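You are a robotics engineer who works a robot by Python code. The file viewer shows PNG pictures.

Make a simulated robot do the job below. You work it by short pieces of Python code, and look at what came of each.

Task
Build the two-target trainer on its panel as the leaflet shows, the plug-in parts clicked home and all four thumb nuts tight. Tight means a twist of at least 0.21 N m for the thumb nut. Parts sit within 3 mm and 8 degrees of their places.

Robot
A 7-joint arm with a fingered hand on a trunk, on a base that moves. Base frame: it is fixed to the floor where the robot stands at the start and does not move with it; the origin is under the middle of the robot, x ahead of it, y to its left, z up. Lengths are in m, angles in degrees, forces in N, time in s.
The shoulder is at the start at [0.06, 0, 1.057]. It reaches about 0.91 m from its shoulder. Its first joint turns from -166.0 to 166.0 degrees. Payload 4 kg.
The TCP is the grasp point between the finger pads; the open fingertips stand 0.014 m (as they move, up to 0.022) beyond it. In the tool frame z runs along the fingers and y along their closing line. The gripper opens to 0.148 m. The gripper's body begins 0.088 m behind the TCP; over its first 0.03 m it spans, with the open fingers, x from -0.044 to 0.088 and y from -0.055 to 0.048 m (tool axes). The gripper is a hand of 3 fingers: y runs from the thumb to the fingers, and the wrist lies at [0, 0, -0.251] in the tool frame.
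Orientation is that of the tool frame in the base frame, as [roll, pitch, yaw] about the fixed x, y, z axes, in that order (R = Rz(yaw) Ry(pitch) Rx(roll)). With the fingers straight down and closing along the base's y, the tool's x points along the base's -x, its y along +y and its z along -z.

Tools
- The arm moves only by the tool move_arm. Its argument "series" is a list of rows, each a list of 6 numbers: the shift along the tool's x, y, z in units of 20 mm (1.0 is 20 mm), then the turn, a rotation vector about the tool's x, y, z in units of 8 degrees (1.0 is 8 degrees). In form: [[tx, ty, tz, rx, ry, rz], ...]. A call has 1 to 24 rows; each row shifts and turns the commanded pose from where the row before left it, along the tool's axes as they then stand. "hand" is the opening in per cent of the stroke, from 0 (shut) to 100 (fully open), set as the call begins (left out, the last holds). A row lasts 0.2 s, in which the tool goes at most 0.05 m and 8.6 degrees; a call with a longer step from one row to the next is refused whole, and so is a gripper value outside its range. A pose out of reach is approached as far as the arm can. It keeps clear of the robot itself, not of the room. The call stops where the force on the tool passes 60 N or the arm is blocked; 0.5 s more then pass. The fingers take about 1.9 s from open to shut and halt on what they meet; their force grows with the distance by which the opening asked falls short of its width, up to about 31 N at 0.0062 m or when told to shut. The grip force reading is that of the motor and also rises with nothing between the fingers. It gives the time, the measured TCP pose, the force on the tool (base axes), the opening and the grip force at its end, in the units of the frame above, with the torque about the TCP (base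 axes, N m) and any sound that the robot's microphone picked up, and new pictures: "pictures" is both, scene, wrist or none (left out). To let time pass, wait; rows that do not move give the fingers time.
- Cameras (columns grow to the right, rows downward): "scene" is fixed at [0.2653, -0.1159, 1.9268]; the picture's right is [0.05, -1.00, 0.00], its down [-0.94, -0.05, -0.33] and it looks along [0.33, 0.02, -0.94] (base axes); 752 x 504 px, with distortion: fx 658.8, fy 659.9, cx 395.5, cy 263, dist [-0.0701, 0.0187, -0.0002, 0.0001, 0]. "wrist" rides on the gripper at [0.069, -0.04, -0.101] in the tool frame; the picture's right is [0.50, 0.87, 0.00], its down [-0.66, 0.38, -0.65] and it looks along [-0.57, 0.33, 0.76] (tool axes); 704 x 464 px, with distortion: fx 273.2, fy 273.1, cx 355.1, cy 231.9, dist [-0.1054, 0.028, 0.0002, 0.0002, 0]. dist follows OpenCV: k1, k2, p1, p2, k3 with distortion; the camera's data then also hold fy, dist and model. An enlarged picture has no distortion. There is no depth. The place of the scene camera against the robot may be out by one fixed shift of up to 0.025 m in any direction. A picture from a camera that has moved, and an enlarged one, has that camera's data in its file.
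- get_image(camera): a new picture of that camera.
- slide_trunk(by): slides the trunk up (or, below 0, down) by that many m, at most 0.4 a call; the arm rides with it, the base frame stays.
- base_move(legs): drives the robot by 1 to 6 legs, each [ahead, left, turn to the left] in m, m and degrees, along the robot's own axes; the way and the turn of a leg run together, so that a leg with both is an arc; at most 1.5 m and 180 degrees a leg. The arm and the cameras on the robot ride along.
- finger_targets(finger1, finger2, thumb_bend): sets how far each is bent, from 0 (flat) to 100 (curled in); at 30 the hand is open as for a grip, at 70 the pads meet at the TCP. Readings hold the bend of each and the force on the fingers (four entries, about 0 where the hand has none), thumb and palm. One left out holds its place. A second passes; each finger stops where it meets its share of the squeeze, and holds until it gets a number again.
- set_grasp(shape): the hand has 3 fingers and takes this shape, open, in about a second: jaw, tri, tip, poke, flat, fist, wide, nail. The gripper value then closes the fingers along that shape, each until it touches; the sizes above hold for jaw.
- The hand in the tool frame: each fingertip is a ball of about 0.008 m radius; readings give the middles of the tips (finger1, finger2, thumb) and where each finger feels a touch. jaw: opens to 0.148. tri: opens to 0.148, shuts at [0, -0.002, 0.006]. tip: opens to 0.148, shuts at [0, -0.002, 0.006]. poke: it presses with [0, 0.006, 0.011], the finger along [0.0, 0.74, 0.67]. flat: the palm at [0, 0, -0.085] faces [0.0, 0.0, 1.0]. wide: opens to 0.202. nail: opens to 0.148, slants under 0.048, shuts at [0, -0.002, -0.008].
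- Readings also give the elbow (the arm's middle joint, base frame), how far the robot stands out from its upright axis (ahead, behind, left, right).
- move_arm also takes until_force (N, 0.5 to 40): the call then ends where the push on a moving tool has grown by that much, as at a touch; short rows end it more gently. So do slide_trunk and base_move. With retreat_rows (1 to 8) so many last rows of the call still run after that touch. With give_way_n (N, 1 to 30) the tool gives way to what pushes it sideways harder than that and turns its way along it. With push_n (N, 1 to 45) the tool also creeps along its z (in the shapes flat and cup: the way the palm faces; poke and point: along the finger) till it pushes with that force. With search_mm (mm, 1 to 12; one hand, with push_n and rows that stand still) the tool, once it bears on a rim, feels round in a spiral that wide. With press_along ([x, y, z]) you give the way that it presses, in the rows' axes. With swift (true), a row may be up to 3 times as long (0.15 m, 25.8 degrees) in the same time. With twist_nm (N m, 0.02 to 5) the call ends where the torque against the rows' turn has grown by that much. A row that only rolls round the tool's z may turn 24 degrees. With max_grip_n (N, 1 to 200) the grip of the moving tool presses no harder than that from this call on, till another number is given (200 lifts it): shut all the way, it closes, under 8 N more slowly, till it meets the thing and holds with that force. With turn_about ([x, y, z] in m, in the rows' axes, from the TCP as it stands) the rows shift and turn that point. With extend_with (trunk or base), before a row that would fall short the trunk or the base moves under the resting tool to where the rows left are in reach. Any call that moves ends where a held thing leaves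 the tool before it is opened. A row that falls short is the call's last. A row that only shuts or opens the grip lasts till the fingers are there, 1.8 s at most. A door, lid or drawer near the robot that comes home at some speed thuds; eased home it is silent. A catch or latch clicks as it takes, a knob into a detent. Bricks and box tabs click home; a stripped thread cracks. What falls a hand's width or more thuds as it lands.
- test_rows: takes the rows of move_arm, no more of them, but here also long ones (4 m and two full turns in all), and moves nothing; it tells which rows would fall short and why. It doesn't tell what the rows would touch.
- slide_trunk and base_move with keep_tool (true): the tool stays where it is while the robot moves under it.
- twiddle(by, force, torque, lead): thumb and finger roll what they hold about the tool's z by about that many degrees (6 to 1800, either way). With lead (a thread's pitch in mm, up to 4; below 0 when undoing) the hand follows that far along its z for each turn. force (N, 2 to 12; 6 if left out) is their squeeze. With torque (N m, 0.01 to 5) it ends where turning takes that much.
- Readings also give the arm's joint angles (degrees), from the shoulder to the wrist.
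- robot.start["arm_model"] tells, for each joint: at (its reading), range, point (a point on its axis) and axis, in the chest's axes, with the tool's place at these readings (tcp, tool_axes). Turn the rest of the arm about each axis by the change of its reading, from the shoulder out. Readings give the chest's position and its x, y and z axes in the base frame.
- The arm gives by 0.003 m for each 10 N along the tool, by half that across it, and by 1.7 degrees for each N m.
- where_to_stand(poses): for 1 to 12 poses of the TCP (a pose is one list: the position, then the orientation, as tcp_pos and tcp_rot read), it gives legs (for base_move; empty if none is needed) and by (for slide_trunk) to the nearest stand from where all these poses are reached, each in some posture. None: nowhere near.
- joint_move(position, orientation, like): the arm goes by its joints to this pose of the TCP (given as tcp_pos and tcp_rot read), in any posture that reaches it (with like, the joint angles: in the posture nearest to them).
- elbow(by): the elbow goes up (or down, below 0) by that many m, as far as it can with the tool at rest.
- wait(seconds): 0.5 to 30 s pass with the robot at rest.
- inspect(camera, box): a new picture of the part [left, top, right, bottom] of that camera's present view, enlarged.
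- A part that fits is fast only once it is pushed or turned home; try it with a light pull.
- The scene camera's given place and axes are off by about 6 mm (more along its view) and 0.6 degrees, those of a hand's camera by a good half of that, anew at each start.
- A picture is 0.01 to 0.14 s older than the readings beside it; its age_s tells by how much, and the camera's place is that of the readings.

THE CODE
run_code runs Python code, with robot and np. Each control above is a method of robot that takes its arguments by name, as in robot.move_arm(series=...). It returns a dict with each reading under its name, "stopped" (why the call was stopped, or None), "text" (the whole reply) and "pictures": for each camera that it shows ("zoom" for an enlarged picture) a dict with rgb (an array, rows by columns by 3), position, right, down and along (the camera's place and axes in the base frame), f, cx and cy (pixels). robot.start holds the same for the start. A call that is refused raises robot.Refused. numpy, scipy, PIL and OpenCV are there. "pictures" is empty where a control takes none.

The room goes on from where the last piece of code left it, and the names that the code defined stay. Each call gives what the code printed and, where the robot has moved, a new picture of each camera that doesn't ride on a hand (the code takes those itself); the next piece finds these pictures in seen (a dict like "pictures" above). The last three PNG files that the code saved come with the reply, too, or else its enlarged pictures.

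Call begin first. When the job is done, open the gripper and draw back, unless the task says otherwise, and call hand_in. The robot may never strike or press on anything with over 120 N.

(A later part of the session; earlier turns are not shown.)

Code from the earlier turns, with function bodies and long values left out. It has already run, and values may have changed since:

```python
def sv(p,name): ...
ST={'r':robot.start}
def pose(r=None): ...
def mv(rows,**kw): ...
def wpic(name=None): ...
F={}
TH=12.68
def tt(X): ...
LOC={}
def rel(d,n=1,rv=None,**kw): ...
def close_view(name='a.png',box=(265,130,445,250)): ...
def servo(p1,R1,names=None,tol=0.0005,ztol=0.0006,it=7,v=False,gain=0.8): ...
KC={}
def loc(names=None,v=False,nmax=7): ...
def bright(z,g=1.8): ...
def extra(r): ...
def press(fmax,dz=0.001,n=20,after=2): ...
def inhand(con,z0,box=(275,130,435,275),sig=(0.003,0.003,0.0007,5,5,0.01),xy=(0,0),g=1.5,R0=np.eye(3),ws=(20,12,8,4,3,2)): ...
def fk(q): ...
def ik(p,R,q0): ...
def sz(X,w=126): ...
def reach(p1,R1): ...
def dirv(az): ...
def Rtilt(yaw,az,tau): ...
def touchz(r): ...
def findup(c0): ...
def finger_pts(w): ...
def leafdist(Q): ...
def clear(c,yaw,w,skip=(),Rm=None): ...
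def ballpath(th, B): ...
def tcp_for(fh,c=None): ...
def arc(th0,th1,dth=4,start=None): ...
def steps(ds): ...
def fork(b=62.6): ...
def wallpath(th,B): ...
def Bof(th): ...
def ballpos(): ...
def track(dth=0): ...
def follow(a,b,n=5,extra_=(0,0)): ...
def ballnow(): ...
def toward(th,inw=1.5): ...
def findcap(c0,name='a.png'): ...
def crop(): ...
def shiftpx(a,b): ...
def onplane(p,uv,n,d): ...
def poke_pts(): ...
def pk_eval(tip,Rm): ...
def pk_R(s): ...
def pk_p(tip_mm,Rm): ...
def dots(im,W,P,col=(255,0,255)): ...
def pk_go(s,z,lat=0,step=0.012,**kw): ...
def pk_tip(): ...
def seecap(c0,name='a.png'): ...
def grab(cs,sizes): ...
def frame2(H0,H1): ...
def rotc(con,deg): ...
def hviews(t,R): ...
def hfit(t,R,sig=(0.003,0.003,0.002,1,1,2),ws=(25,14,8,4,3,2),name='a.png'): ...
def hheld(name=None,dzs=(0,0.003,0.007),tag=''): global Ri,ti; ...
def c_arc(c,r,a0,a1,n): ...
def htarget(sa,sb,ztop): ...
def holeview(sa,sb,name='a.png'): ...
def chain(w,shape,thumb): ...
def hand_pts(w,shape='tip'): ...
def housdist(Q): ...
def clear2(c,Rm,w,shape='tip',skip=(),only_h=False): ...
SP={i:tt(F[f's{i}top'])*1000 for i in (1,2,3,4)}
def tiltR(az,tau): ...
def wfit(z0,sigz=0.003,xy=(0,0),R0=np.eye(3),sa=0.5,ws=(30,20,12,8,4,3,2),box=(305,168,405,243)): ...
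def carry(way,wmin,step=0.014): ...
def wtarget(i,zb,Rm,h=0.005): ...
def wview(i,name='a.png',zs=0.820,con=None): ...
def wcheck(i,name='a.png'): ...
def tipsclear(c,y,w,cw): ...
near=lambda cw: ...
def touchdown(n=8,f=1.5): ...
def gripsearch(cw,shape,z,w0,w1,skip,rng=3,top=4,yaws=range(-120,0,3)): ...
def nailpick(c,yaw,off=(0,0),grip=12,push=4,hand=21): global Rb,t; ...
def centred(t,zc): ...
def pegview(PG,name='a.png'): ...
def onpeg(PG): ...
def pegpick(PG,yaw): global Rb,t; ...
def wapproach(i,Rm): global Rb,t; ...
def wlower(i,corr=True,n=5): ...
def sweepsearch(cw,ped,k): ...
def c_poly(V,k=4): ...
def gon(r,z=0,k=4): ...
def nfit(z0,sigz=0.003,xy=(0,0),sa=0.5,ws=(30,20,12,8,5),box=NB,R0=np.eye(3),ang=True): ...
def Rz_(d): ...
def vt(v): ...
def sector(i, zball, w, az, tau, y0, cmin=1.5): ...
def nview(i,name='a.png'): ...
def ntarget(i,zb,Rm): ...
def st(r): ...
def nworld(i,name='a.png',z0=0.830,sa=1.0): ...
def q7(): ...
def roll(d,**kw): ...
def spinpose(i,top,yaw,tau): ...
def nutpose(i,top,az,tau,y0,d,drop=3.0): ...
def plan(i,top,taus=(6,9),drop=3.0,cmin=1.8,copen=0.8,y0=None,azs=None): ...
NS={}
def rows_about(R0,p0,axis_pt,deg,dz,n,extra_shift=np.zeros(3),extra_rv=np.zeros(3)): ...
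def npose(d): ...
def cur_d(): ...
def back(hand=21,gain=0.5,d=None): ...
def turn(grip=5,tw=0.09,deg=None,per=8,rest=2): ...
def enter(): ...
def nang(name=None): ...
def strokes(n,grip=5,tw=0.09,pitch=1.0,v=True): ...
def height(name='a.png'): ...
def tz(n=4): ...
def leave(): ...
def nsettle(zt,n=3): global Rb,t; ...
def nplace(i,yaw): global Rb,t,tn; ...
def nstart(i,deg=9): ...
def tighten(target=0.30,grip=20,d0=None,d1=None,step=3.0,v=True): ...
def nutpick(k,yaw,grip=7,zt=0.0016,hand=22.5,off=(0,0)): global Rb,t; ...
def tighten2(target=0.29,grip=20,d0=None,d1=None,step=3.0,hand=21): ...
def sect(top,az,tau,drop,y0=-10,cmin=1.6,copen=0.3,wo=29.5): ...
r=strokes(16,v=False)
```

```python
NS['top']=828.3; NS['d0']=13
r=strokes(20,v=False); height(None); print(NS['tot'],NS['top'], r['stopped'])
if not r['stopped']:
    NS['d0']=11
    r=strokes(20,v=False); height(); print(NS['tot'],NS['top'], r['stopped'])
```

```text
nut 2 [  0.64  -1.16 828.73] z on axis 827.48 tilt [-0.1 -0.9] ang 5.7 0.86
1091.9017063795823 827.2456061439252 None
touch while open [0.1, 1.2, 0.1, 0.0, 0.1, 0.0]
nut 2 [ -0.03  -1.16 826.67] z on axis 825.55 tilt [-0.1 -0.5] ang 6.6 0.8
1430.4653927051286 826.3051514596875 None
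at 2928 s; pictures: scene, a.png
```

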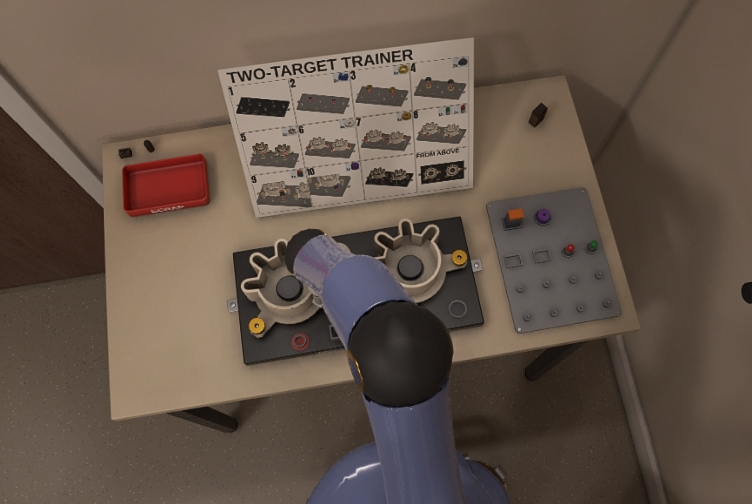

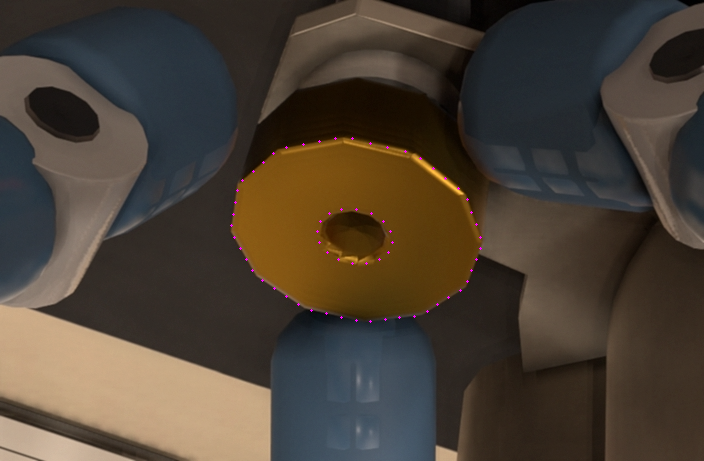

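```python
NS['d0']=10
def strokes2(n,grip=6):
    back(); a0=nang()[0]; slow=0
    for k in range(n):
        r,dd=turn(grip,0.10); NS['tot']+=dd; NS['top']=max(825.7,NS['top']-dd/360)
        Tz_=r['torque'][2]; stp=r['stopped']
        r2=back(); a1=nang()[0]; da=(a0-a1+5)%30-5; a0=a1
        print(k,round(dd),'nut %.1f'%da,'ang %.1f'%a1,Tz_,r['finger forces'][0::4]+r['finger forces'][1:2],'open',max(r2['finger forces']),'STOP' if stp else '')
        slow=slow+1 if da<6 else 0
        if slow>=2: break
strokes2(22); height(); print(NS['tot'])
```

```text
0 16 nut 13.4 ang 22.3 0.07 [4.1, 4.5, 4.7] open 0.1 
1 16 nut 12.8 ang 9.5 0.04 [6.1, 4.6, 5.0] open 0.1 
2 16 nut 15.7 ang 23.7 0.05 [4.0, 4.5, 4.8] open 0.1 
3 16 nut 12.8 ang 11.0 0.0 [5.7, 5.0, 4.0] open 0.1 
4 17 nut 15.3 ang 25.7 0.04 [4.3, 6.2, 5.8] open 0.1 
5 17 nut 12.8 ang 12.9 0.04 [4.7, 3.5, 4.2] open 0.1 
6 16 nut 10.8 ang 2.0 0.05 [3.8, 3.4, 4.5] open 0.1 
7 16 nut 13.2 ang 18.9 0.03 [6.5, 3.8, 5.5] open 0.1 
8 16 nut 9.2 ang 9.7 0.04 [4.9, 3.9, 3.7] open 0.1 
9 16 nut 11.1 ang 28.5 0.02 [5.6, 5.0, 5.9] open 0.1 
10 17 nut 14.4 ang 14.2 0.07 [5.2, 5.6, 5.3] open 0.3 
11 16 nut 4.1 ang 10.1 0.07 [4.5, 5.3, 5.1] open 0.1 
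12 16 nut 4.4 ang 5.7 0.06 [5.6, 3.7, 5.4] open 0.1 
nut 2 [  0.32  -1.37 826.41] z on axis 825.03 tilt [-0.  -0.7] ang 4.8 0.84
1642.4887604988025
at 2981 s; pictures: scene, a.png
```

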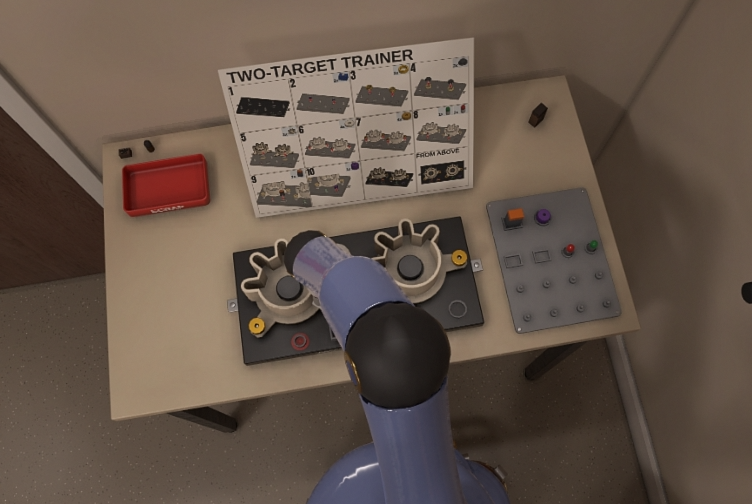

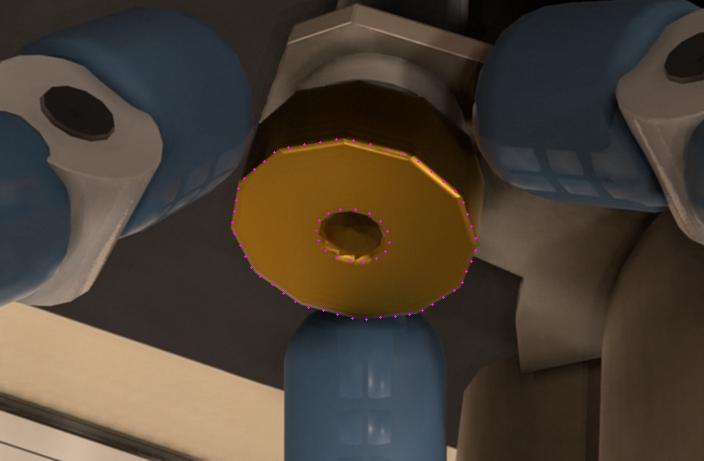

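```python
def heights(az,tau,y0=-10):
    h=22*np.sin(np.radians(tau))*np.cos(np.radians(np.array([y0,y0+120,y0+240])-az)); return h
for tau in (7,8.5,10):
    for az in (50,57,64,72,80,95,110,130,150):
        h=heights(az,tau); drop=h.max()+2.6
        print(tau,az,'drop %.1f'%drop,np.round(drop-h,1),sect(825.7,az,tau,drop,cmin=1.0,copen=-0.3,wo=29),sect(825.7,az,tau,drop,cmin=0.0,copen=-1.3,wo=29))
```

```text
7 50 drop 3.9 [2.6 2.6 6.6] (10, 5, -5) (14, 8, -6)
7 57 drop 4.2 [3.2 2.6 6.9] (10, 4, -6) (15, 8, -7)
7 64 drop 4.5 [3.7 2.6 7.1] (10, 3, -7) (13, 5, -8)
7 72 drop 4.7 [4.3 2.6 7.2] (8, 1, -7) (11, 3, -8)
7 80 drop 4.9 [4.9 2.6 7.2] (7, -1, -8) (10, 1, -9)
7 95 drop 5.2 [5.9 2.6 7.1] (6, -3, -9) (9, -2, -11)
7 110 drop 5.3 [6.6 2.6 6.6] (6, -5, -11) (8, -4, -12)
7 130 drop 5.1 [7.2 2.6 5.6] (5, -7, -12) (8, -6, -14)
7 150 drop 4.7 [7.2 2.6 4.2] (5, -9, -14) (7, -8, -15)
8.5 50 drop 4.2 [2.6 2.6 7.5] (10, 5, -5) (14, 8, -6)
8.5 57 drop 4.6 [3.3 2.6 7.8] (12, 6, -6) (17, 10, -7)
8.5 64 drop 4.9 [4.  2.6 8. ] (11, 4, -7) (15, 7, -8)
8.5 72 drop 5.2 [4.7 2.6 8.2] (9, 2, -7) (12, 4, -8)
8.5 80 drop 5.4 [5.4 2.6 8.2] (8, 0, -8) (11, 2, -9)
8.5 95 drop 5.7 [6.6 2.6 8. ] (7, -3, -10) (10, -1, -11)
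8.5 110 drop 5.9 [7.5 2.6 7.5] (6, -5, -11) (9, -4, -13)
8.5 130 drop 5.7 [8.1 2.6 6.2] (6, -7, -13) (8, -6, -14)
8.5 150 drop 5.1 [8.1 2.6 4.5] (6, -9, -15) (8, -8, -16)
10 50 drop 4.5 [2.6 2.6 8.3] (9, 4, -5) (14, 8, -6)
10 57 drop 4.9 [3.4 2.6 8.7] (13, 7, -6) (18, 11, -7)
10 64 drop 5.3 [4.2 2.6 9. ] (11, 5, -6) (15, 8, -7)
10 72 drop 5.6 [5.1 2.6 9.2] (10, 3, -7) (13, 5, -8)
10 80 drop 5.9 [5.9 2.6 9.2] (9, 1, -8) (11, 2, -9)
10 95 drop 6.3 [7.3 2.6 9. ] (8, -2, -10) (10, -1, -11)
10 110 drop 6.4 [8.3 2.6 8.3] (7, -5, -12) (10, -3, -13)
10 130 drop 6.2 [9.1 2.6 6.9] (7, -7, -14) (9, -6, -15)
10 150 drop 5.5 [9.1 2.6 4.9] (7, -9, -16) (9, -8, -17)
at 2981 s; pictures: none, as the robot has not moved
```

```python
NS.update(drop=4.4,tau=8.5,az=57,top=825.7,d0=7,d1=-7)
servo(*npose(0),it=3); st(ST['r']); NS['off']=(LOC['p']-pose()[0])*0.6+np.array([0,0,-0.0003]); print(NS['off'])
back(d=3); r=mv([[0]*6]*4,hand=0,max_grip_n=15); r=mv([[0]*6]*3); st(r); loc(v=True)
for q in r['touch']:
    try: print(np.round(tt(LOC['p']+LOC['R']@np.array(q))*1000-np.r_[SP[2][:2],0],1))
    except Exception as e: print(q)
mv([[0]*6]*2,hand=20.3)
for k in range(2): Tm=tighten2(grip=22,hand=20.3,step=3.5)
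print(nang('a.png'))
```

```text
servo 2 [-0.04 -0.23 -0.47] ang 0.32 ['lug3:0.32', 'rect:0.37', 'sockR:0.76', 'red:0.67', 'lug1:0.27']
[-20.2  -0.4 828.3] yaw -10.0 [0.7, 0.2, -0.2] Tz -0.01 [0.1, 0.0, 0.0, 0.0, 0.0, 0.0] 0.0302  []
[-0.     -0.0002 -0.0007]
[-21.   -0.6 827. ] yaw -6.7 [0.88, -0.11, -0.03] Tz 0.02 [12.2, 12.5, 0.0, 0.1, 12.9, 0.0] 0.0249  []
loc [-19.97  -0.26 826.04] yaw -6.91 tilt 4.22 7.21 ['lug3:0.27', 'rect:0.41', 'sockR:0.77', 'red:0.64', 'lug1:0.21'] d [-0.8  0.8 -0.5]
[ -8.8  -9.9 817.9]
[ -5.1  13.5 821.8]
[ 14.2  -1.  822.2]
recentre [-2.3  0.9  0.1]
7:0.006 4:0.002 0:0.067 -3:0.083 -6:0.097 [-3.2  1.1 -0.2] 21.6 [17.2, 22.7, 0.0, 0.0, 21.4, 0.0]
   nut angle 5.7 -> 23.8, turned 11.9 (mod 30) [ 1.1 -0.3  1.5]
7:-0.036 4:0.033 0:0.087 -3:0.118 -7:0.086 [-1.4 -3.2 -0.1] 21.5 [20.7, 16.7, 0.0, 0.1, 20.9, 0.1]
   nut angle 23.0 -> 12.9, turned 10.1 (mod 30) [ 0.7 -1.5  1.5]
(np.float64(12.833609938574062), array([ 0.1009, -1.8708,  1.6343]), np.float64(0.78125))
at 3012 s; pictures: scene, a.png
```

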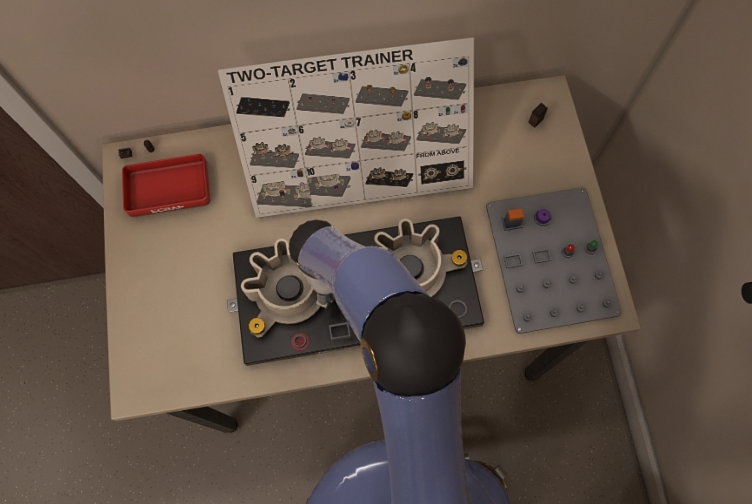

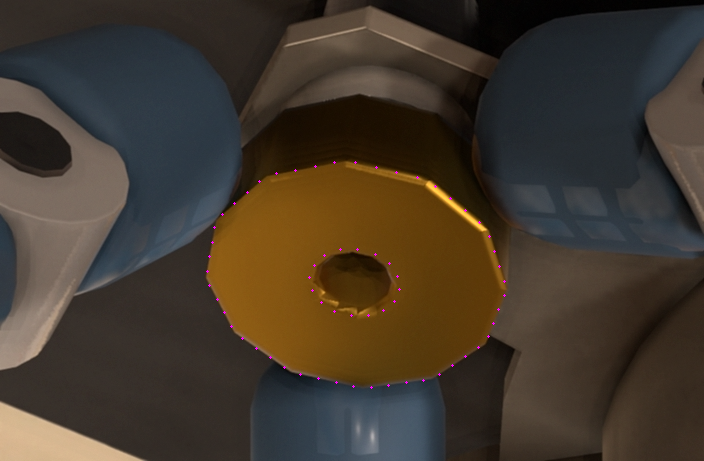

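```python
NS['drop']=4.1
for k in range(4):
    Tm=tighten2(grip=28,hand=20.3,step=3.5)
    if Tm>0.278: break
print(nang('a.png'))
```

```text
7:-0.059 3:0.041 0:0.068 -3:0.042 -7:0.015 SLIP [ 3.1  0.3 -0.1] 28.0 [26.0, 21.7, 0.0, 0.1, 26.3, 0.1]
   nut angle 12.1 -> 9.9, turned 2.2 (mod 30) [ 0.3 -1.3  1.8]
7:-0.069 4:0.001 0:0.061 -3:0.114 -7:0.135 [-2.  -0.5 -3.5] 28.1 [27.1, 27.2, 0.0, 0.0, 15.8, 0.0]
   nut angle 10.5 -> 0.7, turned 9.7 (mod 30) [-0.7 -1.6  0.5]
recentre [-1.2  0.8 -1.5]
7:0.071 4:0.140 0:0.124 -3:0.107 -7:0.147 [ 1.7 -1.3  3.7] 27.6 [23.0, 23.0, 0.1, 0.0, 26.8, 0.0]
   nut angle 7.9 -> 18.4, turned 19.5 (mod 30) [-0.3 -0.5 -0.5]
7:-0.074 4:-0.063 SLIP [ 0.8 -0.2  1. ] 28.0 [25.9, 23.7, 0.0, 0.0, 24.9, 0.0]
   nut angle 18.4 -> 17.8, turned 0.6 (mod 30) [ 0.5 -0.5  1.9]
(np.float64(18.02574133138406), array([ 0.8525, -0.9667,  2.2264]), np.float64(0.78125))
at 3052 s; pictures: scene, a.png
```

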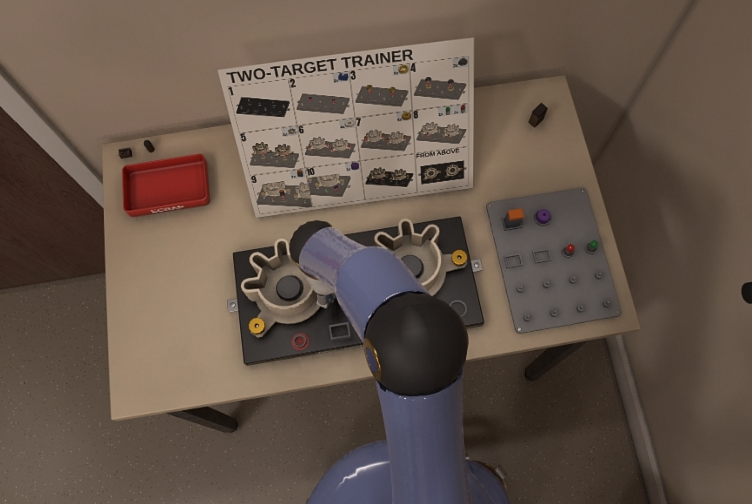

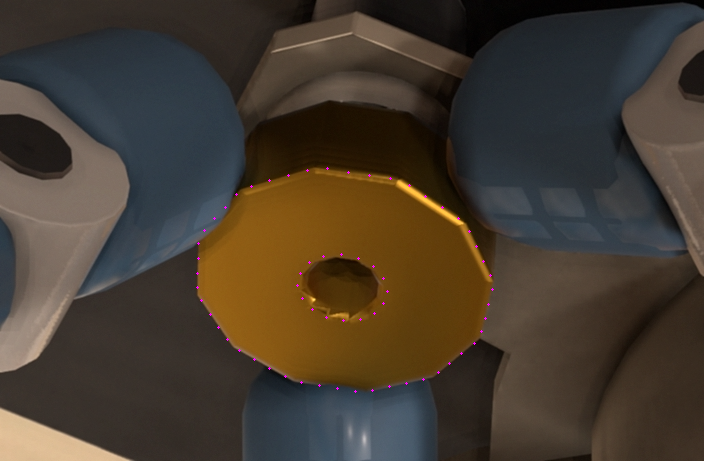

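```python
def tighten3(target=0.29,grip=30,d0=None,d1=None,step=3.0,hand=20.3):
    back(d=d0,gain=0.8,hand=hand); p,R=pose(); e=npose(cur_d())[0]-(p+NS['off'])
    if np.linalg.norm(e)>0.002: print('recentre',np.round(e*1000,1)); rel(e*0.8,rest=1)
    a0,off0,_=nang()
    r=mv([[0]*6]*4,hand=0,max_grip_n=grip); T0,F_,r=tz(3); log=['%.0f:%.3f'%(cur_d(),T0)]
    d1=NS['d1'] if d1 is None else d1; Tm=T0; Tp=T0
    while cur_d()-1.0>d1:
        pc,Rc=npose(cur_d()); s=min(step if Tm<target-0.04 else 2.0,cur_d()-d1)
        sh=np.array([F_[0],F_[1],0])*0.00006*(np.hypot(F_[0],F_[1])>1.5)
        r=mv(rows_about(Rc,pc,F[f"s{NS['i']}top"],-s,0,1,sh),twist_nm=0.2); ex=extra(r)
        Tm,F_,r=tz(5 if Tm>0.2 else 3); log.append('%.0f:%.3f'%(cur_d(),Tm)+(str(ex) if ex else '')); Tp=max(Tp,Tm)
        if np.linalg.norm(F_)>9: print(' '.join(log)); mv([[0]*6]*2,hand=hand); raise RuntimeError(f"side force {F_} {r['joint angles']}")
        if Tm<Tp-0.08 or min(r['finger forces'][0],r['finger forces'][1],r['finger forces'][4])<4: log.append('SLIP'); break
        if Tm>target:
            Tm=tz(8)[0]; log.append('confirm %.3f'%Tm)
            if Tm>target-0.012: break
    print(' '.join(log),F_,r['gripper_force'],r['finger forces'])
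    back(d=d0,hand=hand); a1,_,q=nang(); print('   phase %.0f nut angle %.1f -> %.1f, turned %.1f (mod 30)'%((TH+NS['y0']+cur_d()-a0)%30,a0,a1,(a0-a1+5)%30-5),np.round(off0,1),round(q,2))
    return Tm
for k in range(4):
    Tm=tighten3()
    if Tm>0.278: break
print(nang('a.png'))
```

```text
7:-0.097 4:-0.083 1:-0.046 -2:0.051 -4:0.179 -7:0.163 [-2.2 -2.4 -3.5] 30.1 [25.2, 24.9, 0.0, 0.0, 28.4, 0.0]
   phase 21 nut angle 17.9 -> 12.1, turned 5.9 (mod 30) [ 0.1 -1.5  1.5] 0.73
7:-0.037 4:0.036 1:0.098 -2:0.167 -5:0.187 -7:0.179 [-2.3 -1.3 -0.1] 30.2 [28.1, 29.5, 0.1, 0.0, 19.9, 0.0]
   phase 28 nut angle 11.7 -> 4.7, turned 7.0 (mod 30) [ 0.2 -1.4  0.4] 0.66
7:0.029 5:0.080 1:0.070 -1:0.102 -5:0.170 -7:0.229 [-2.2 -1.2  0.8] 30.1 [30.0, 29.7, 0.0, 0.0, 22.0, 0.1]
   phase 5 nut angle 4.4 -> 29.7, turned 4.7 (mod 30) [ 0.2 -1.3 -0.5] 0.77
7:0.048 4:0.111 1:0.100 -3:-0.003 SLIP [ 1.9 -5.8  1.3] 30.0 [31.2, 25.3, 0.0, 0.0, 22.7, 0.0]
   phase 10 nut angle 0.0 -> 29.2, turned 0.9 (mod 30) [ 0.1 -1.4  0.4] 0.7
(np.float64(29.241513747849684), array([ 0.2901, -1.8724,  0.7719]), np.float64(0.6875))
at 3107 s; pictures: scene, a.png
```

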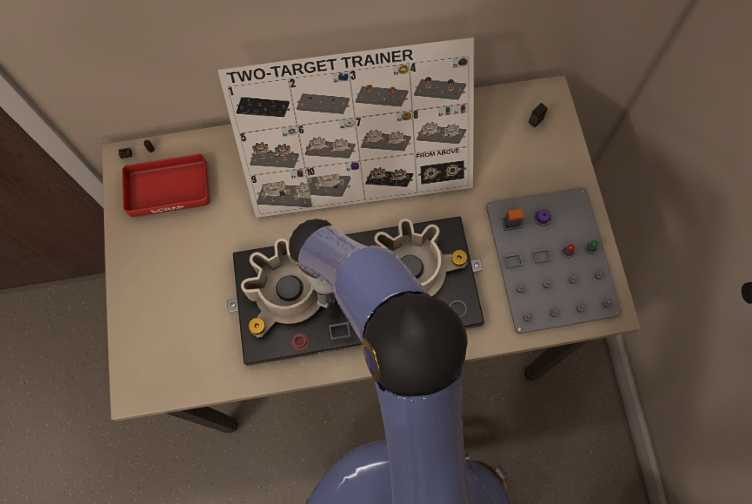

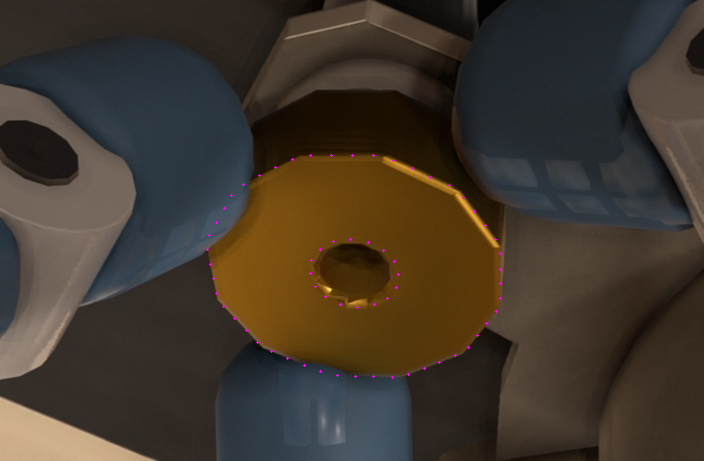

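```python
r=mv([[0]*6]*2); st(r); print(r['fingertips'],r['bend'],r['touch']); loc(v=True); print(np.round(tt(npose(cur_d())[0])*1000,1))
back(d=0); r=mv([[0]*6]*2); st(r); print(r['fingertips'],r['bend']); loc(v=True); print(nang('a.png')); wpic('w.png')
```

```text
[-19.7  -0.1 829.7] yaw -2.4 [3.46, -4.27, 0.09] Tz -0.01 [0.9, 5.1, 0.0, 0.1, 6.2, 0.0] 0.0306  []
[[0.0196, 0.0084, 0.0045], [-0.0178, 0.0069, 0.0061], [0.0004, -0.0184, 0.0028]] [63.0, 64.0, 62.0] [[0.0141, 0.0048, 0.0053], [-0.0131, 0.0057, 0.0047], [0.0002, -0.0119, 0.0033]]
loc [-18.67   0.24 828.28] yaw -2.32 tilt 3.89 7.55 ['lug3:0.32', 'rect:0.40', 'sockR:0.71', 'red:0.61', 'lug1:0.40'] d [-1.   1.5  0.3]
[-19.9  -0.8 827.5]
[-18.8   0.4 828.1] yaw -9.4 [6.5, -5.64, 0.28] Tz 0.02 [3.1, 6.9, 0.1, 0.0, 9.0, 0.1] 0.0307  []
[[0.0202, 0.0067, 0.0038], [-0.0168, 0.0081, 0.0049], [0.0004, -0.0184, 0.0035]] [64.0, 64.0, 62.0]
loc [-18.27   0.58 827.05] yaw -9.65 tilt 4.81 7.07 ['lug3:0.30', 'rect:0.31', 'sockR:0.77', 'red:0.66', 'lug1:0.21'] d [-0.3  0.6 -0. ]
(np.float64(29.94649912528472), array([-1.3727, -2.6109,  1.165 ]), np.float64(0.71875))
at 3110 s; pictures: scene, a.png, w.png
```

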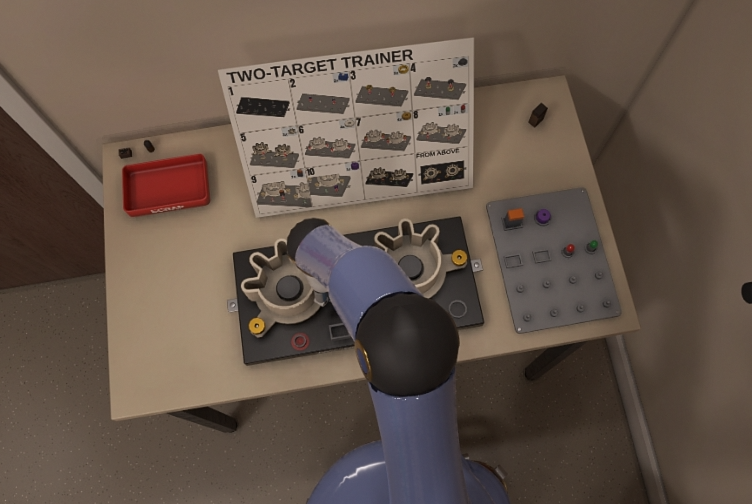

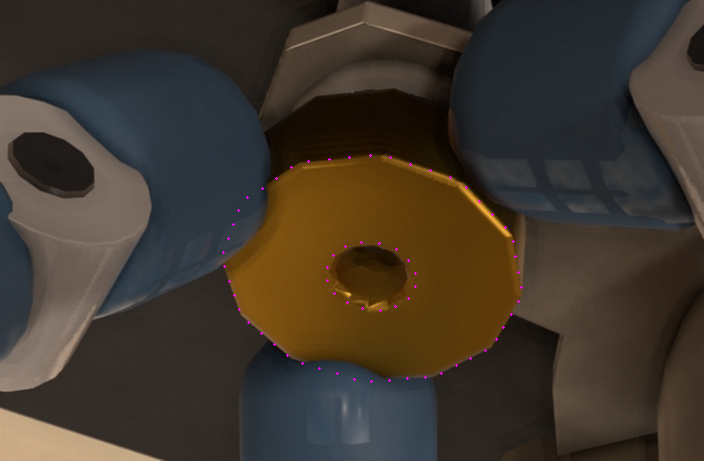

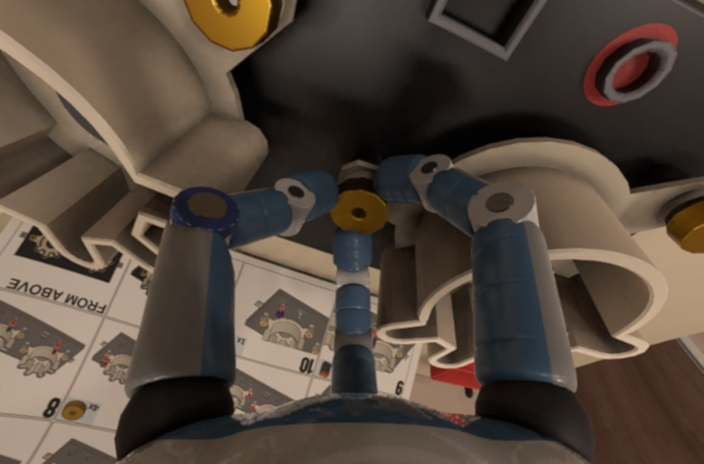

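```python
r=mv([[0]*6]*3,hand=23.5); st(r); print(r['fingertips'],r['bend'],r['touch'])
if max(r['finger forces'])<2 or True:
    r=rel([0,0,0.003],n=2,rest=2); st(r); print(r['fingertips'],r['bend'],r['touch'])
print(nang('a.png'))
```

```text
[-17.4   0.7 827.8] yaw -9.6 [-0.36, -0.31, -0.67] Tz 0.02 [4.6, 4.1, 0.0, 0.0, 3.5, 0.0] 0.0342  []
[[0.0208, 0.0083, 0.0044], [-0.017, 0.0066, 0.0044], [0.0002, -0.0176, 0.0013]] [63.0, 65.0, 62.0] [[0.0158, 0.0054, 0.0049], [-0.0109, 0.0049, 0.0029], [0.0005, -0.0105, 0.0015]]
[-19.4   0.6 829.1] yaw -9.6 [1.79, -4.69, -3.06] Tz -0.01 [1.8, 2.5, 0.0, 0.0, 4.0, 0.0] 0.0332  []
[[0.0208, 0.0083, 0.0044], [-0.0169, 0.0054, 0.0042], [0.0006, -0.0187, 0.0034]] [63.0, 65.0, 61.0] [[0.0132, 0.006, 0.005], [-0.0117, 0.0054, 0.0045], [0.0008, -0.0128, 0.0026]]
(np.float64(28.152362307926452), array([-0.492 , -3.6525,  0.1517]), np.float64(0.640625))
at 3114 s; pictures: scene, a.png
```

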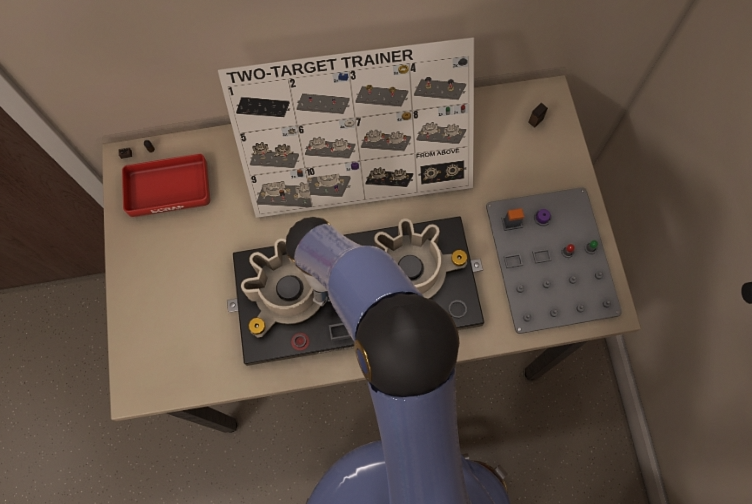

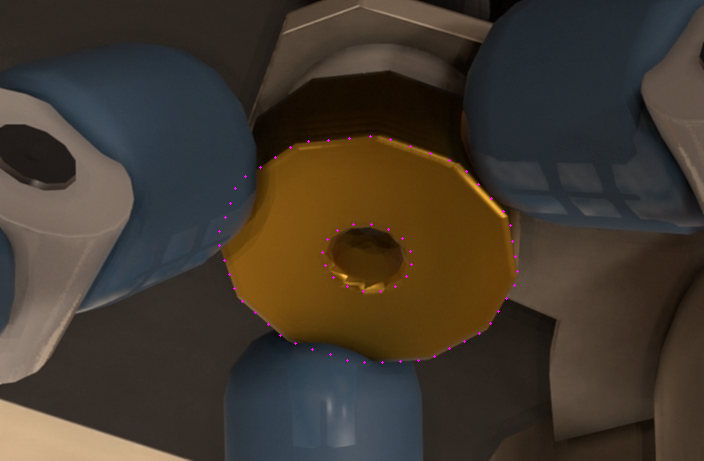

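```python
r=mv([[0]*6]*2); print(r['text'])
z=close_view(None,(270,130,450,250)); sv(bright(z,1.5),'a.png')
z=close_view(None,(170,110,560,370)); sv(bright(z,1.5),'b.png')
```

```text
t: 3114.6
tcp_pos: [0.5913, -0.0178, 0.8292]
tcp_rot: [-176.4, 7.9, -176.9]
force: [1.7, -4.5, -1.2]
mean force: [2.12, -5.29, -1.82]
torque: [0.03, -0.02, -0.04]
width: 0.0336
gripper_force: 0.0
shape: tip
bend: [63.0, 64.0, 61.0]
finger forces: [0.8, 1.8, 0.0, 0.0, 4.7, 0.0]
fingertips: [[0.0208, 0.0083, 0.0044], [-0.0172, 0.0084, 0.0044], [0.0006, -0.0187, 0.0034]]
touch: [[0.0135, 0.0055, 0.0045], [-0.0106, 0.008, 0.0047], [0.0001, -0.0133, 0.0031]]
joint angles: [3.0, 34.7, 18.4, 110.5, -30.7, 33.9, -43.2]
elbow: [0.3726, -0.1356, 1.3149]
joints allow a turn about the tool's z of: [290.0, -150.0]
trunk travel left (down, up): [-0.491, 0.099]
robot x, y, heading: [0.1029, -0.1978, 12.3]
stands out: [0.575, 0.343, 0.319, 0.319]
chest position: [0.1019, -0.1962, 1.0553]
chest axes: [[0.9765, 0.2154, -0.0003], [-0.2154, 0.9765, 0.0004], [0.0003, -0.0003, 1.0]]
at 3115 s; pictures: scene, a.png, b.png
```

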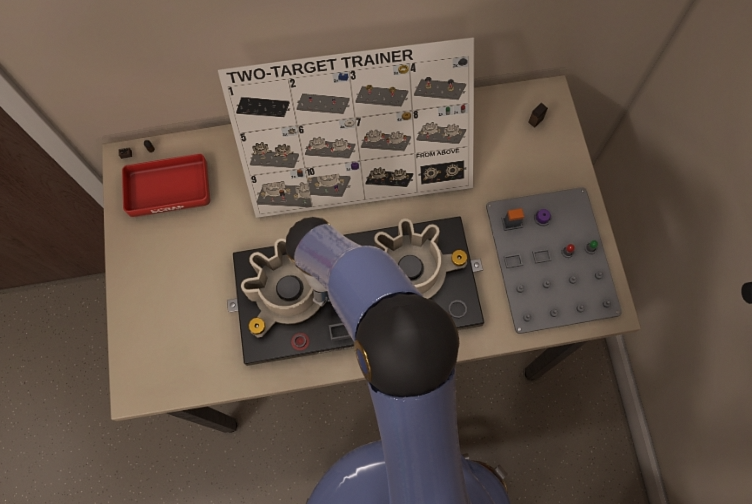

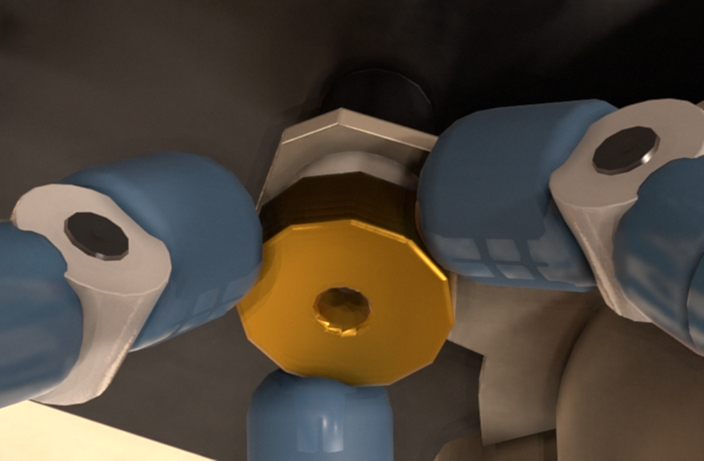

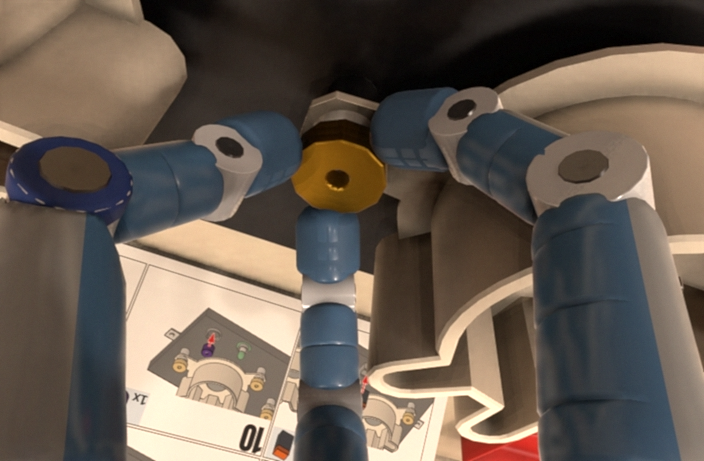

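```python
p,R=pose(); print([(w_,clear2(tt(LOC['p'])*1000+[0,0,1.5],R,w_,only_h=True)) for w_ in (34,38,42,46)])
r=mv([[0]*6]*5,hand=28); st(r); print(r['fingertips'],r['bend'],r['touch'])
print(nang('a.png'))
```

```text
[(34, 0.6), (38, -0.2), (42, -1.0), (46, -2.0)]
[-17.6   2.8 830.3] yaw -9.6 [0.13, -0.68, -0.01] Tz 0.0 [0.0, 0.0, 0.0, 0.1, 0.0, 0.0] 0.0424  []
Traceback (most recent call last):
  File "code263", line 2, in <module>
    r=mv([[0]*6]*5,hand=28); st(r); print(r['fingertips'],r['bend'],r['touch'])
                                                                    ~^^^^^^^^^
KeyError: 'touch'
at 3117 s; pictures: scene
```

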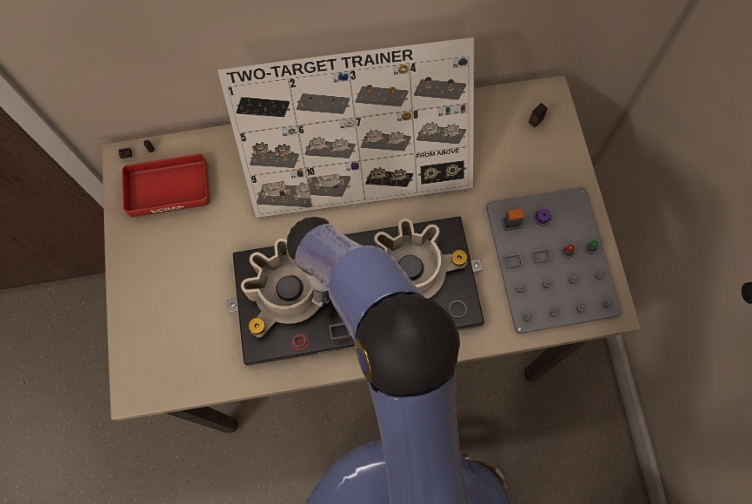

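```python
NS.update(drop=4.7,tau=7.5,az=57,top=825.7)
servo(*npose(0),it=2); mv([[0]*6]*3,hand=20.5); servo(*npose(0),it=2); st(ST['r']); print(nang('a.png'))
def swing(ds):
    for d in ds:
        dc=cur_d(); pc,Rc=npose(dc)
        mv(rows_about(Rc,pc,F['s2top'],d-dc,0,max(1,int(abs(d-dc)/4))),twist_nm=0.15)
        Tm,F_,r=tz(3); c=clear2(tt(npose(d)[0])*1000,npose(d)[1],30,only_h=True)
        print(d,'%.1f'%cur_d(),'%.3f'%Tm,F_,max(r['finger forces']),'model',c)
        if abs(Tm)>0.05 or np.linalg.norm(F_)>2.2: break
swing([5,8,10,12,14,16]); swing([0,-5,-7,-8.5,-10,-11.5]); swing([0])
```

```text
servo 1 [ 0.9  -0.09 -0.96] ang 0.27 ['lug3:0.29', 'rect:0.35', 'sockR:0.77', 'red:0.67', 'lug1:0.28']
servo 1 [-0.44 -0.24  0.09] ang 0.23 ['lug3:0.35', 'rect:0.24', 'sockR:0.78', 'red:0.68', 'lug1:0.33']
[-21.4  -0.9 827.3] yaw -9.6 [-0.6, 1.4, 2.7] Tz 0.02 [3.0, 3.6, 0.0, 0.0, 2.6, 0.0] 0.0302  []
(np.float64(29.505824046778162), array([ 0.561 , -1.4902,  1.9176]), np.float64(0.734375))
5 4.3 -0.000 [0.1 0.2 0.2] 0.1 model -0.3
8 7.9 0.010 [ 0.2 -0.1 -0.1] 0.3 model -1.4
10 9.7 -0.075 [-2.5  2.5  1.4] 3.2 model -1.9
0 0.2 -0.003 [-0.5 -0.4 -0.3] 0.1 model 2.1
-5 -4.8 0.007 [ 0.5 -0.3 -0. ] 0.1 model 1.9
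-7 -6.8 -0.013 [-0.2 -0.5 -0.4] 0.1 model -0.0
-8.5 -8.8 0.014 [ 0.1 -0.5  0. ] 0.1 model -1.5
-10 -10.1 0.017 [-0.1 -0.3 -0. ] 0.2 model -2.9
-11.5 -11.4 0.087 [-1.3 -0.3  0.5] 1.2 model -4.3
0 -0.3 -0.026 [-0.1 -0.4  0. ] 0.1 model 2.1
at 3138 s; pictures: scene, a.png
```

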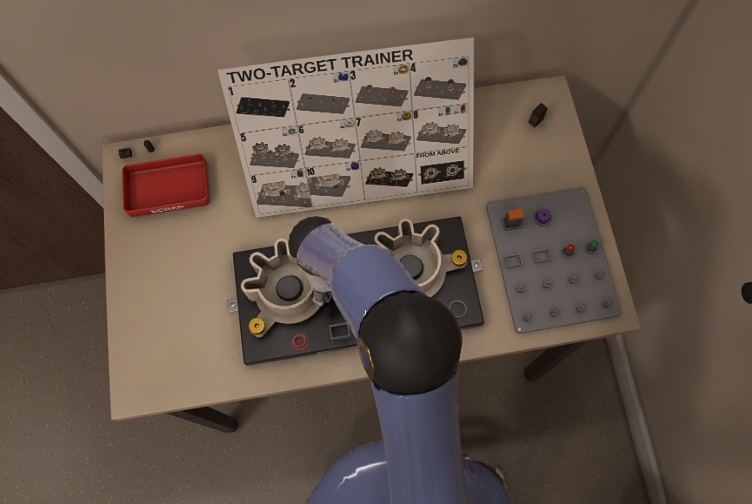

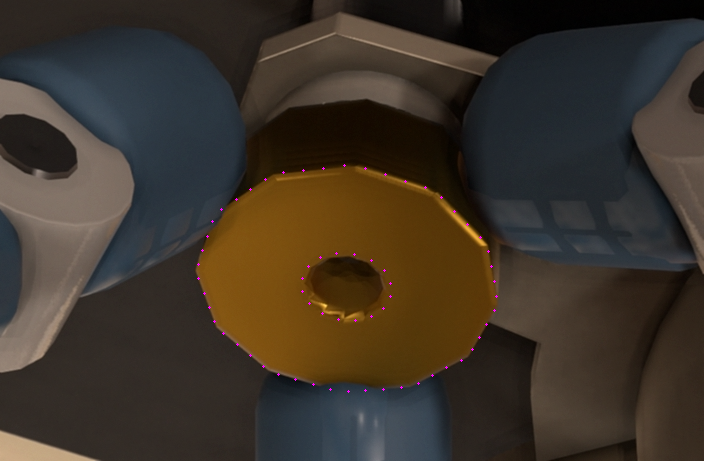

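```python
NS.update(d0=8,d1=-10.3)
def tighten4(target=0.29,grip=28,d0=8,d1=-10.3,step=3.0,hand=21,dz=0.0):
    back(d=d0-3,gain=0.3,hand=hand); p_,R_=npose(d0-3); servo(p_+[0,0,dz],R_,it=2,v=False)
    r=mv([[0]*6]*2)
    a0,off0,_=nang()
    dc=cur_d(); pc,Rc=npose(dc); mv(rows_about(Rc,pc,F['s2top'],d0-dc,0,1))
    r=mv([[0]*6]*4,hand=0,max_grip_n=grip); T0,F_,r=tz(3); log=['%.0f:%.3f'%(cur_d(),T0)]; tc=[round(q[2]*1000,1) for q in r['touch'] if not isinstance(q,str) and q is not None]
    Tm=T0; Tp=T0
    while cur_d()-0.8>d1:
        pc,Rc=npose(cur_d()); s=min(step if Tm<target-0.04 else 2.0,cur_d()-d1)
        sh=np.array([F_[0],F_[1],0])*0.00006*(np.hypot(F_[0],F_[1])>1.5)
        r=mv(rows_about(Rc,pc,F[f"s{NS['i']}top"],-s,0,1,sh),twist_nm=0.2); ex=extra(r)
        Tm,F_,r=tz(5 if Tm>0.17 else 3); log.append('%.0f:%.3f'%(cur_d(),Tm)+(str(ex) if ex else '')); Tp=max(Tp,Tm)
        if np.linalg.norm(F_)>9: print(' '.join(log)); mv([[0]*6]*2,hand=26); raise RuntimeError(f"side force {F_} {r['joint angles']}")
        if Tm<Tp-0.08 or min(r['finger forces'][0],r['finger forces'][1],r['finger forces'][4])<4: log.append('SLIP'); break
        if Tm>target:
            Tm=tz(8)[0]; log.append('confirm %.3f'%Tm)
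            if Tm>target-0.012: break
    print(' '.join(log),F_,r['gripper_force'],r['finger forces'])
    r=back(d=0,hand=22,gain=0.3)
    if max(r['finger forces'])>1: print('still touching',r['finger forces']); mv([[0]*6]*3,hand=27); mv([[0]*6]*3,hand=23)
    a1,_,q=nang(); print('   phase %.0f nut angle %.1f -> %.1f, turned %.1f (mod 30)'%((TH+NS['y0']+d0-a0)%30,a0,a1,(a0-a1+5)%30-5),np.round(off0,1),round(q,2))
    return Tm
for k in range(3):
    Tm=tighten4()
    if Tm>0.278: break
print(nang('a.png'))
```

```text
servo 1 [-0.03 -0.26  0.03] ang 0.09 ['lug3:0.32', 'rect:0.24', 'sockR:0.67', 'red:0.56', 'lug1:0.37']
8:0.013 6:0.093 3:0.174 -0:0.230 -3:0.224 -7:0.238 -9:0.303 confirm 0.295 [0.7 0.5 0.8] 28.2 [27.2, 28.0, 0.0, 0.0, 28.0, 0.1]
   phase 12 nut angle 28.6 -> 14.5, turned 14.1 (mod 30) [ 0.8 -1.6  1.8] 0.77
(np.float64(14.37707363179258), array([ 0.0532, -2.287 ,  2.5719]), np.float64(0.78125))
at 3158 s; pictures: scene, a.png
```

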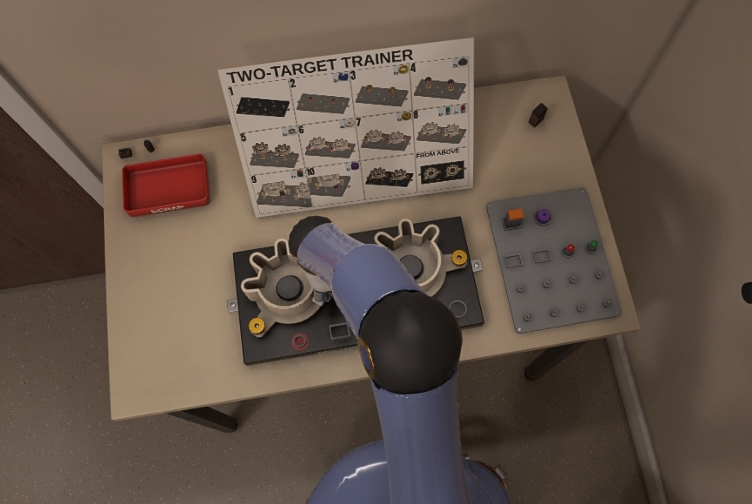

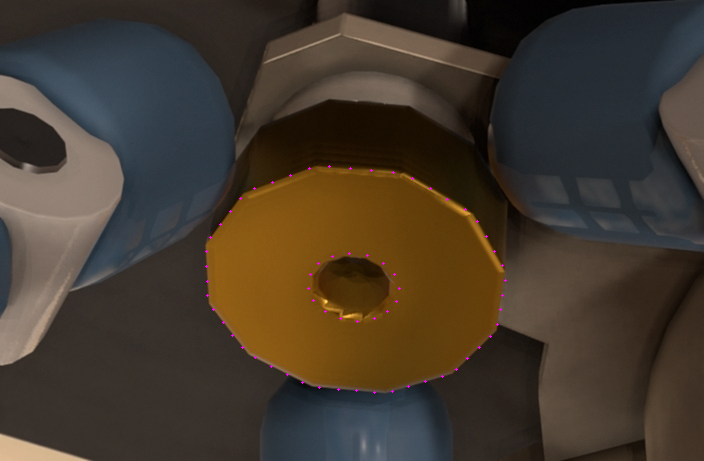

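```python
for k in range(2):
    Tm=tighten4(target=0.295,d1=-8.5)
    if Tm>0.278: break
print(nang('a.png'))
```

```text
servo 0 [-0.31 -0.08  0.07] ang 0.28 ['lug3:0.31', 'rect:0.23', 'lug2:0.17', 'sockR:0.79', 'red:0.59', 'lug1:0.34']
8:-0.112 5:-0.094 2:-0.007 -1:0.066 -4:0.229 -7:0.241 -8:0.238 [ 0.1 -0.5  0.2] 28.0 [27.4, 25.7, 0.1, 0.1, 26.2, 0.0]
   phase 25 nut angle 15.7 -> 11.3, turned 4.4 (mod 30) [ 0.3 -1.1  2. ] 0.78
servo 0 [ 0.06  0.28 -0.14] ang 0.42 ['lug3:0.26', 'rect:0.46', 'sockR:0.76', 'red:0.61', 'lug1:0.33']
8:-0.012 5:-0.023 2:0.056 -1:-0.005 -4:0.005 -6:0.085 -8:0.169 [ 2.3  0.7 -0.5] 28.2 [25.4, 23.5, 0.1, 0.1, 28.5, 0.1]
   phase 0 nut angle 10.5 -> 10.8, turned -0.4 (mod 30) [ 0.6 -1.4  1.2] 0.78
(np.float64(10.373036566236308), array([ 0.4002, -1.0657,  0.0787]), np.float64(0.765625))
at 3198 s; pictures: scene, a.png
```

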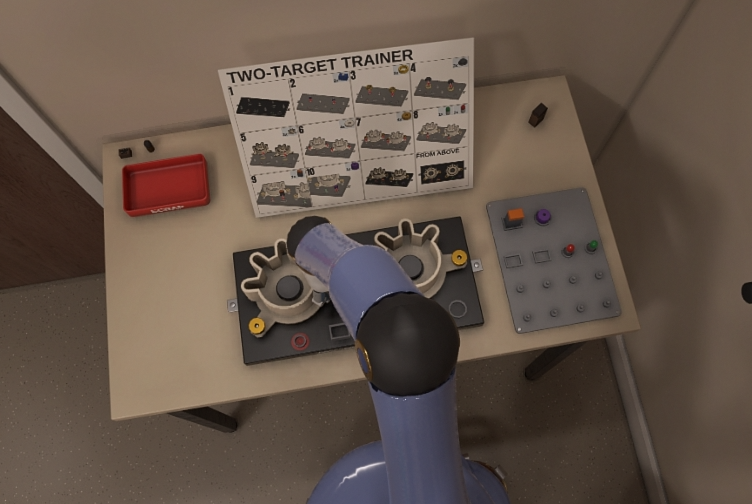

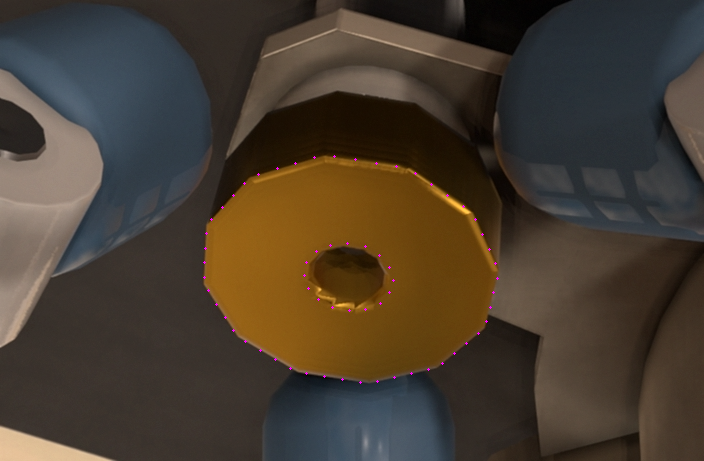

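```python
for d0_ in (0,2,-1.5):
    Tm=tighten4(target=0.32,d0=d0_,d1=-10.3,grip=31,step=2.5)
print(nang('a.png'))
```

```text
servo 1 [-0.11  0.37  0.05] ang 0.22 ['rect:0.20', 'lug3:0.35', 'lug2:0.13', 'sockR:0.75', 'red:0.65', 'lug1:0.31']
-0:-0.055 -2:-0.051 -5:0.021 -7:0.098 -9:0.236 -10:0.294 [ 0.2 -2.6  0.2] 30.9 [30.0, 29.5, 0.1, 0.0, 28.5, 0.0]
   phase 23 nut angle 10.1 -> 9.7, turned 0.4 (mod 30) [ 0.3 -1.   1.6] 0.77
servo 1 [-0.24 -0.05  0.34] ang 0.23 ['lug3:0.30', 'rect:0.38', 'sockR:0.76', 'red:0.59', 'lug1:0.26']
2:-0.096 -1:-0.096 -3:-0.057 -5:0.008 -8:0.100 -10:0.176 [ 2.  -0.3  0.5] 31.2 [27.2, 27.1, 0.1, 0.1, 28.1, 0.1]
   phase 26 nut angle 8.7 -> 7.4, turned 1.3 (mod 30) [ 0.4 -1.4  1.4] 0.81
servo 1 [-0.68 -0.1   0.39] ang 0.24 ['rect:0.23', 'lug3:0.37', 'sockR:0.79', 'red:0.54', 'lug1:0.29']
-2:-0.066 -4:-0.055 -6:-0.018 -9:0.063 -10:0.175 [ 2.  -3.7  0.7] 30.9 [27.5, 28.5, 0.0, 0.1, 29.8, 0.0]
   phase 24 nut angle 7.6 -> 7.9, turned -0.4 (mod 30) [-0.3 -1.6  2. ] 0.81
(np.float64(7.635154431759766), array([ 0.5767, -1.6562,  0.6949]), np.float64(0.78125))
at 3243 s; pictures: scene, a.png
```

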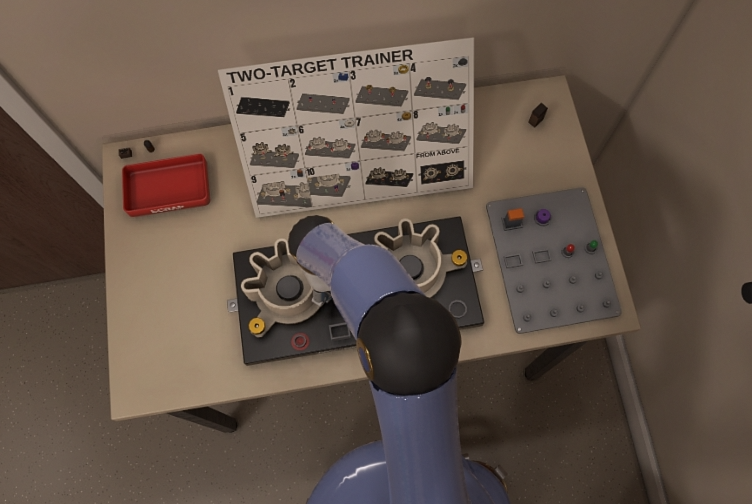

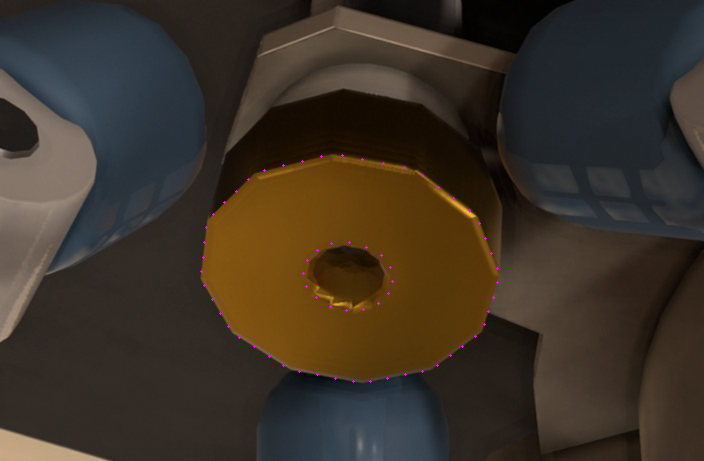

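```python
NS.update(drop=4.6,tau=8.7,az=57)
Tm=tighten4(target=0.32,d0=10.5,d1=-9,grip=31,step=3,hand=20.6)
print(nang('a.png'))
```

```text
servo 1 [-0.95 -0.58 -0.19] ang 0.18 ['lug3:0.29', 'rect:0.39', 'sockR:0.76', 'red:0.62', 'lug1:0.41']
10:0.093 8:0.169 5:0.225 2:0.276 -1:0.198 -4:0.109 SLIP [-0.9 -1.1 -0.6] 30.6 [27.7, 27.7, 0.1, 0.1, 30.0, 0.0]
   phase 5 nut angle 7.9 -> 19.3, turned 18.7 (mod 30) [-0.2 -1.9  1.2] 0.81
(np.float64(19.364870608221185), array([ 0.0576, -0.6264, -0.744 ]), np.float64(0.796875))
at 3261 s; pictures: scene, a.png
```

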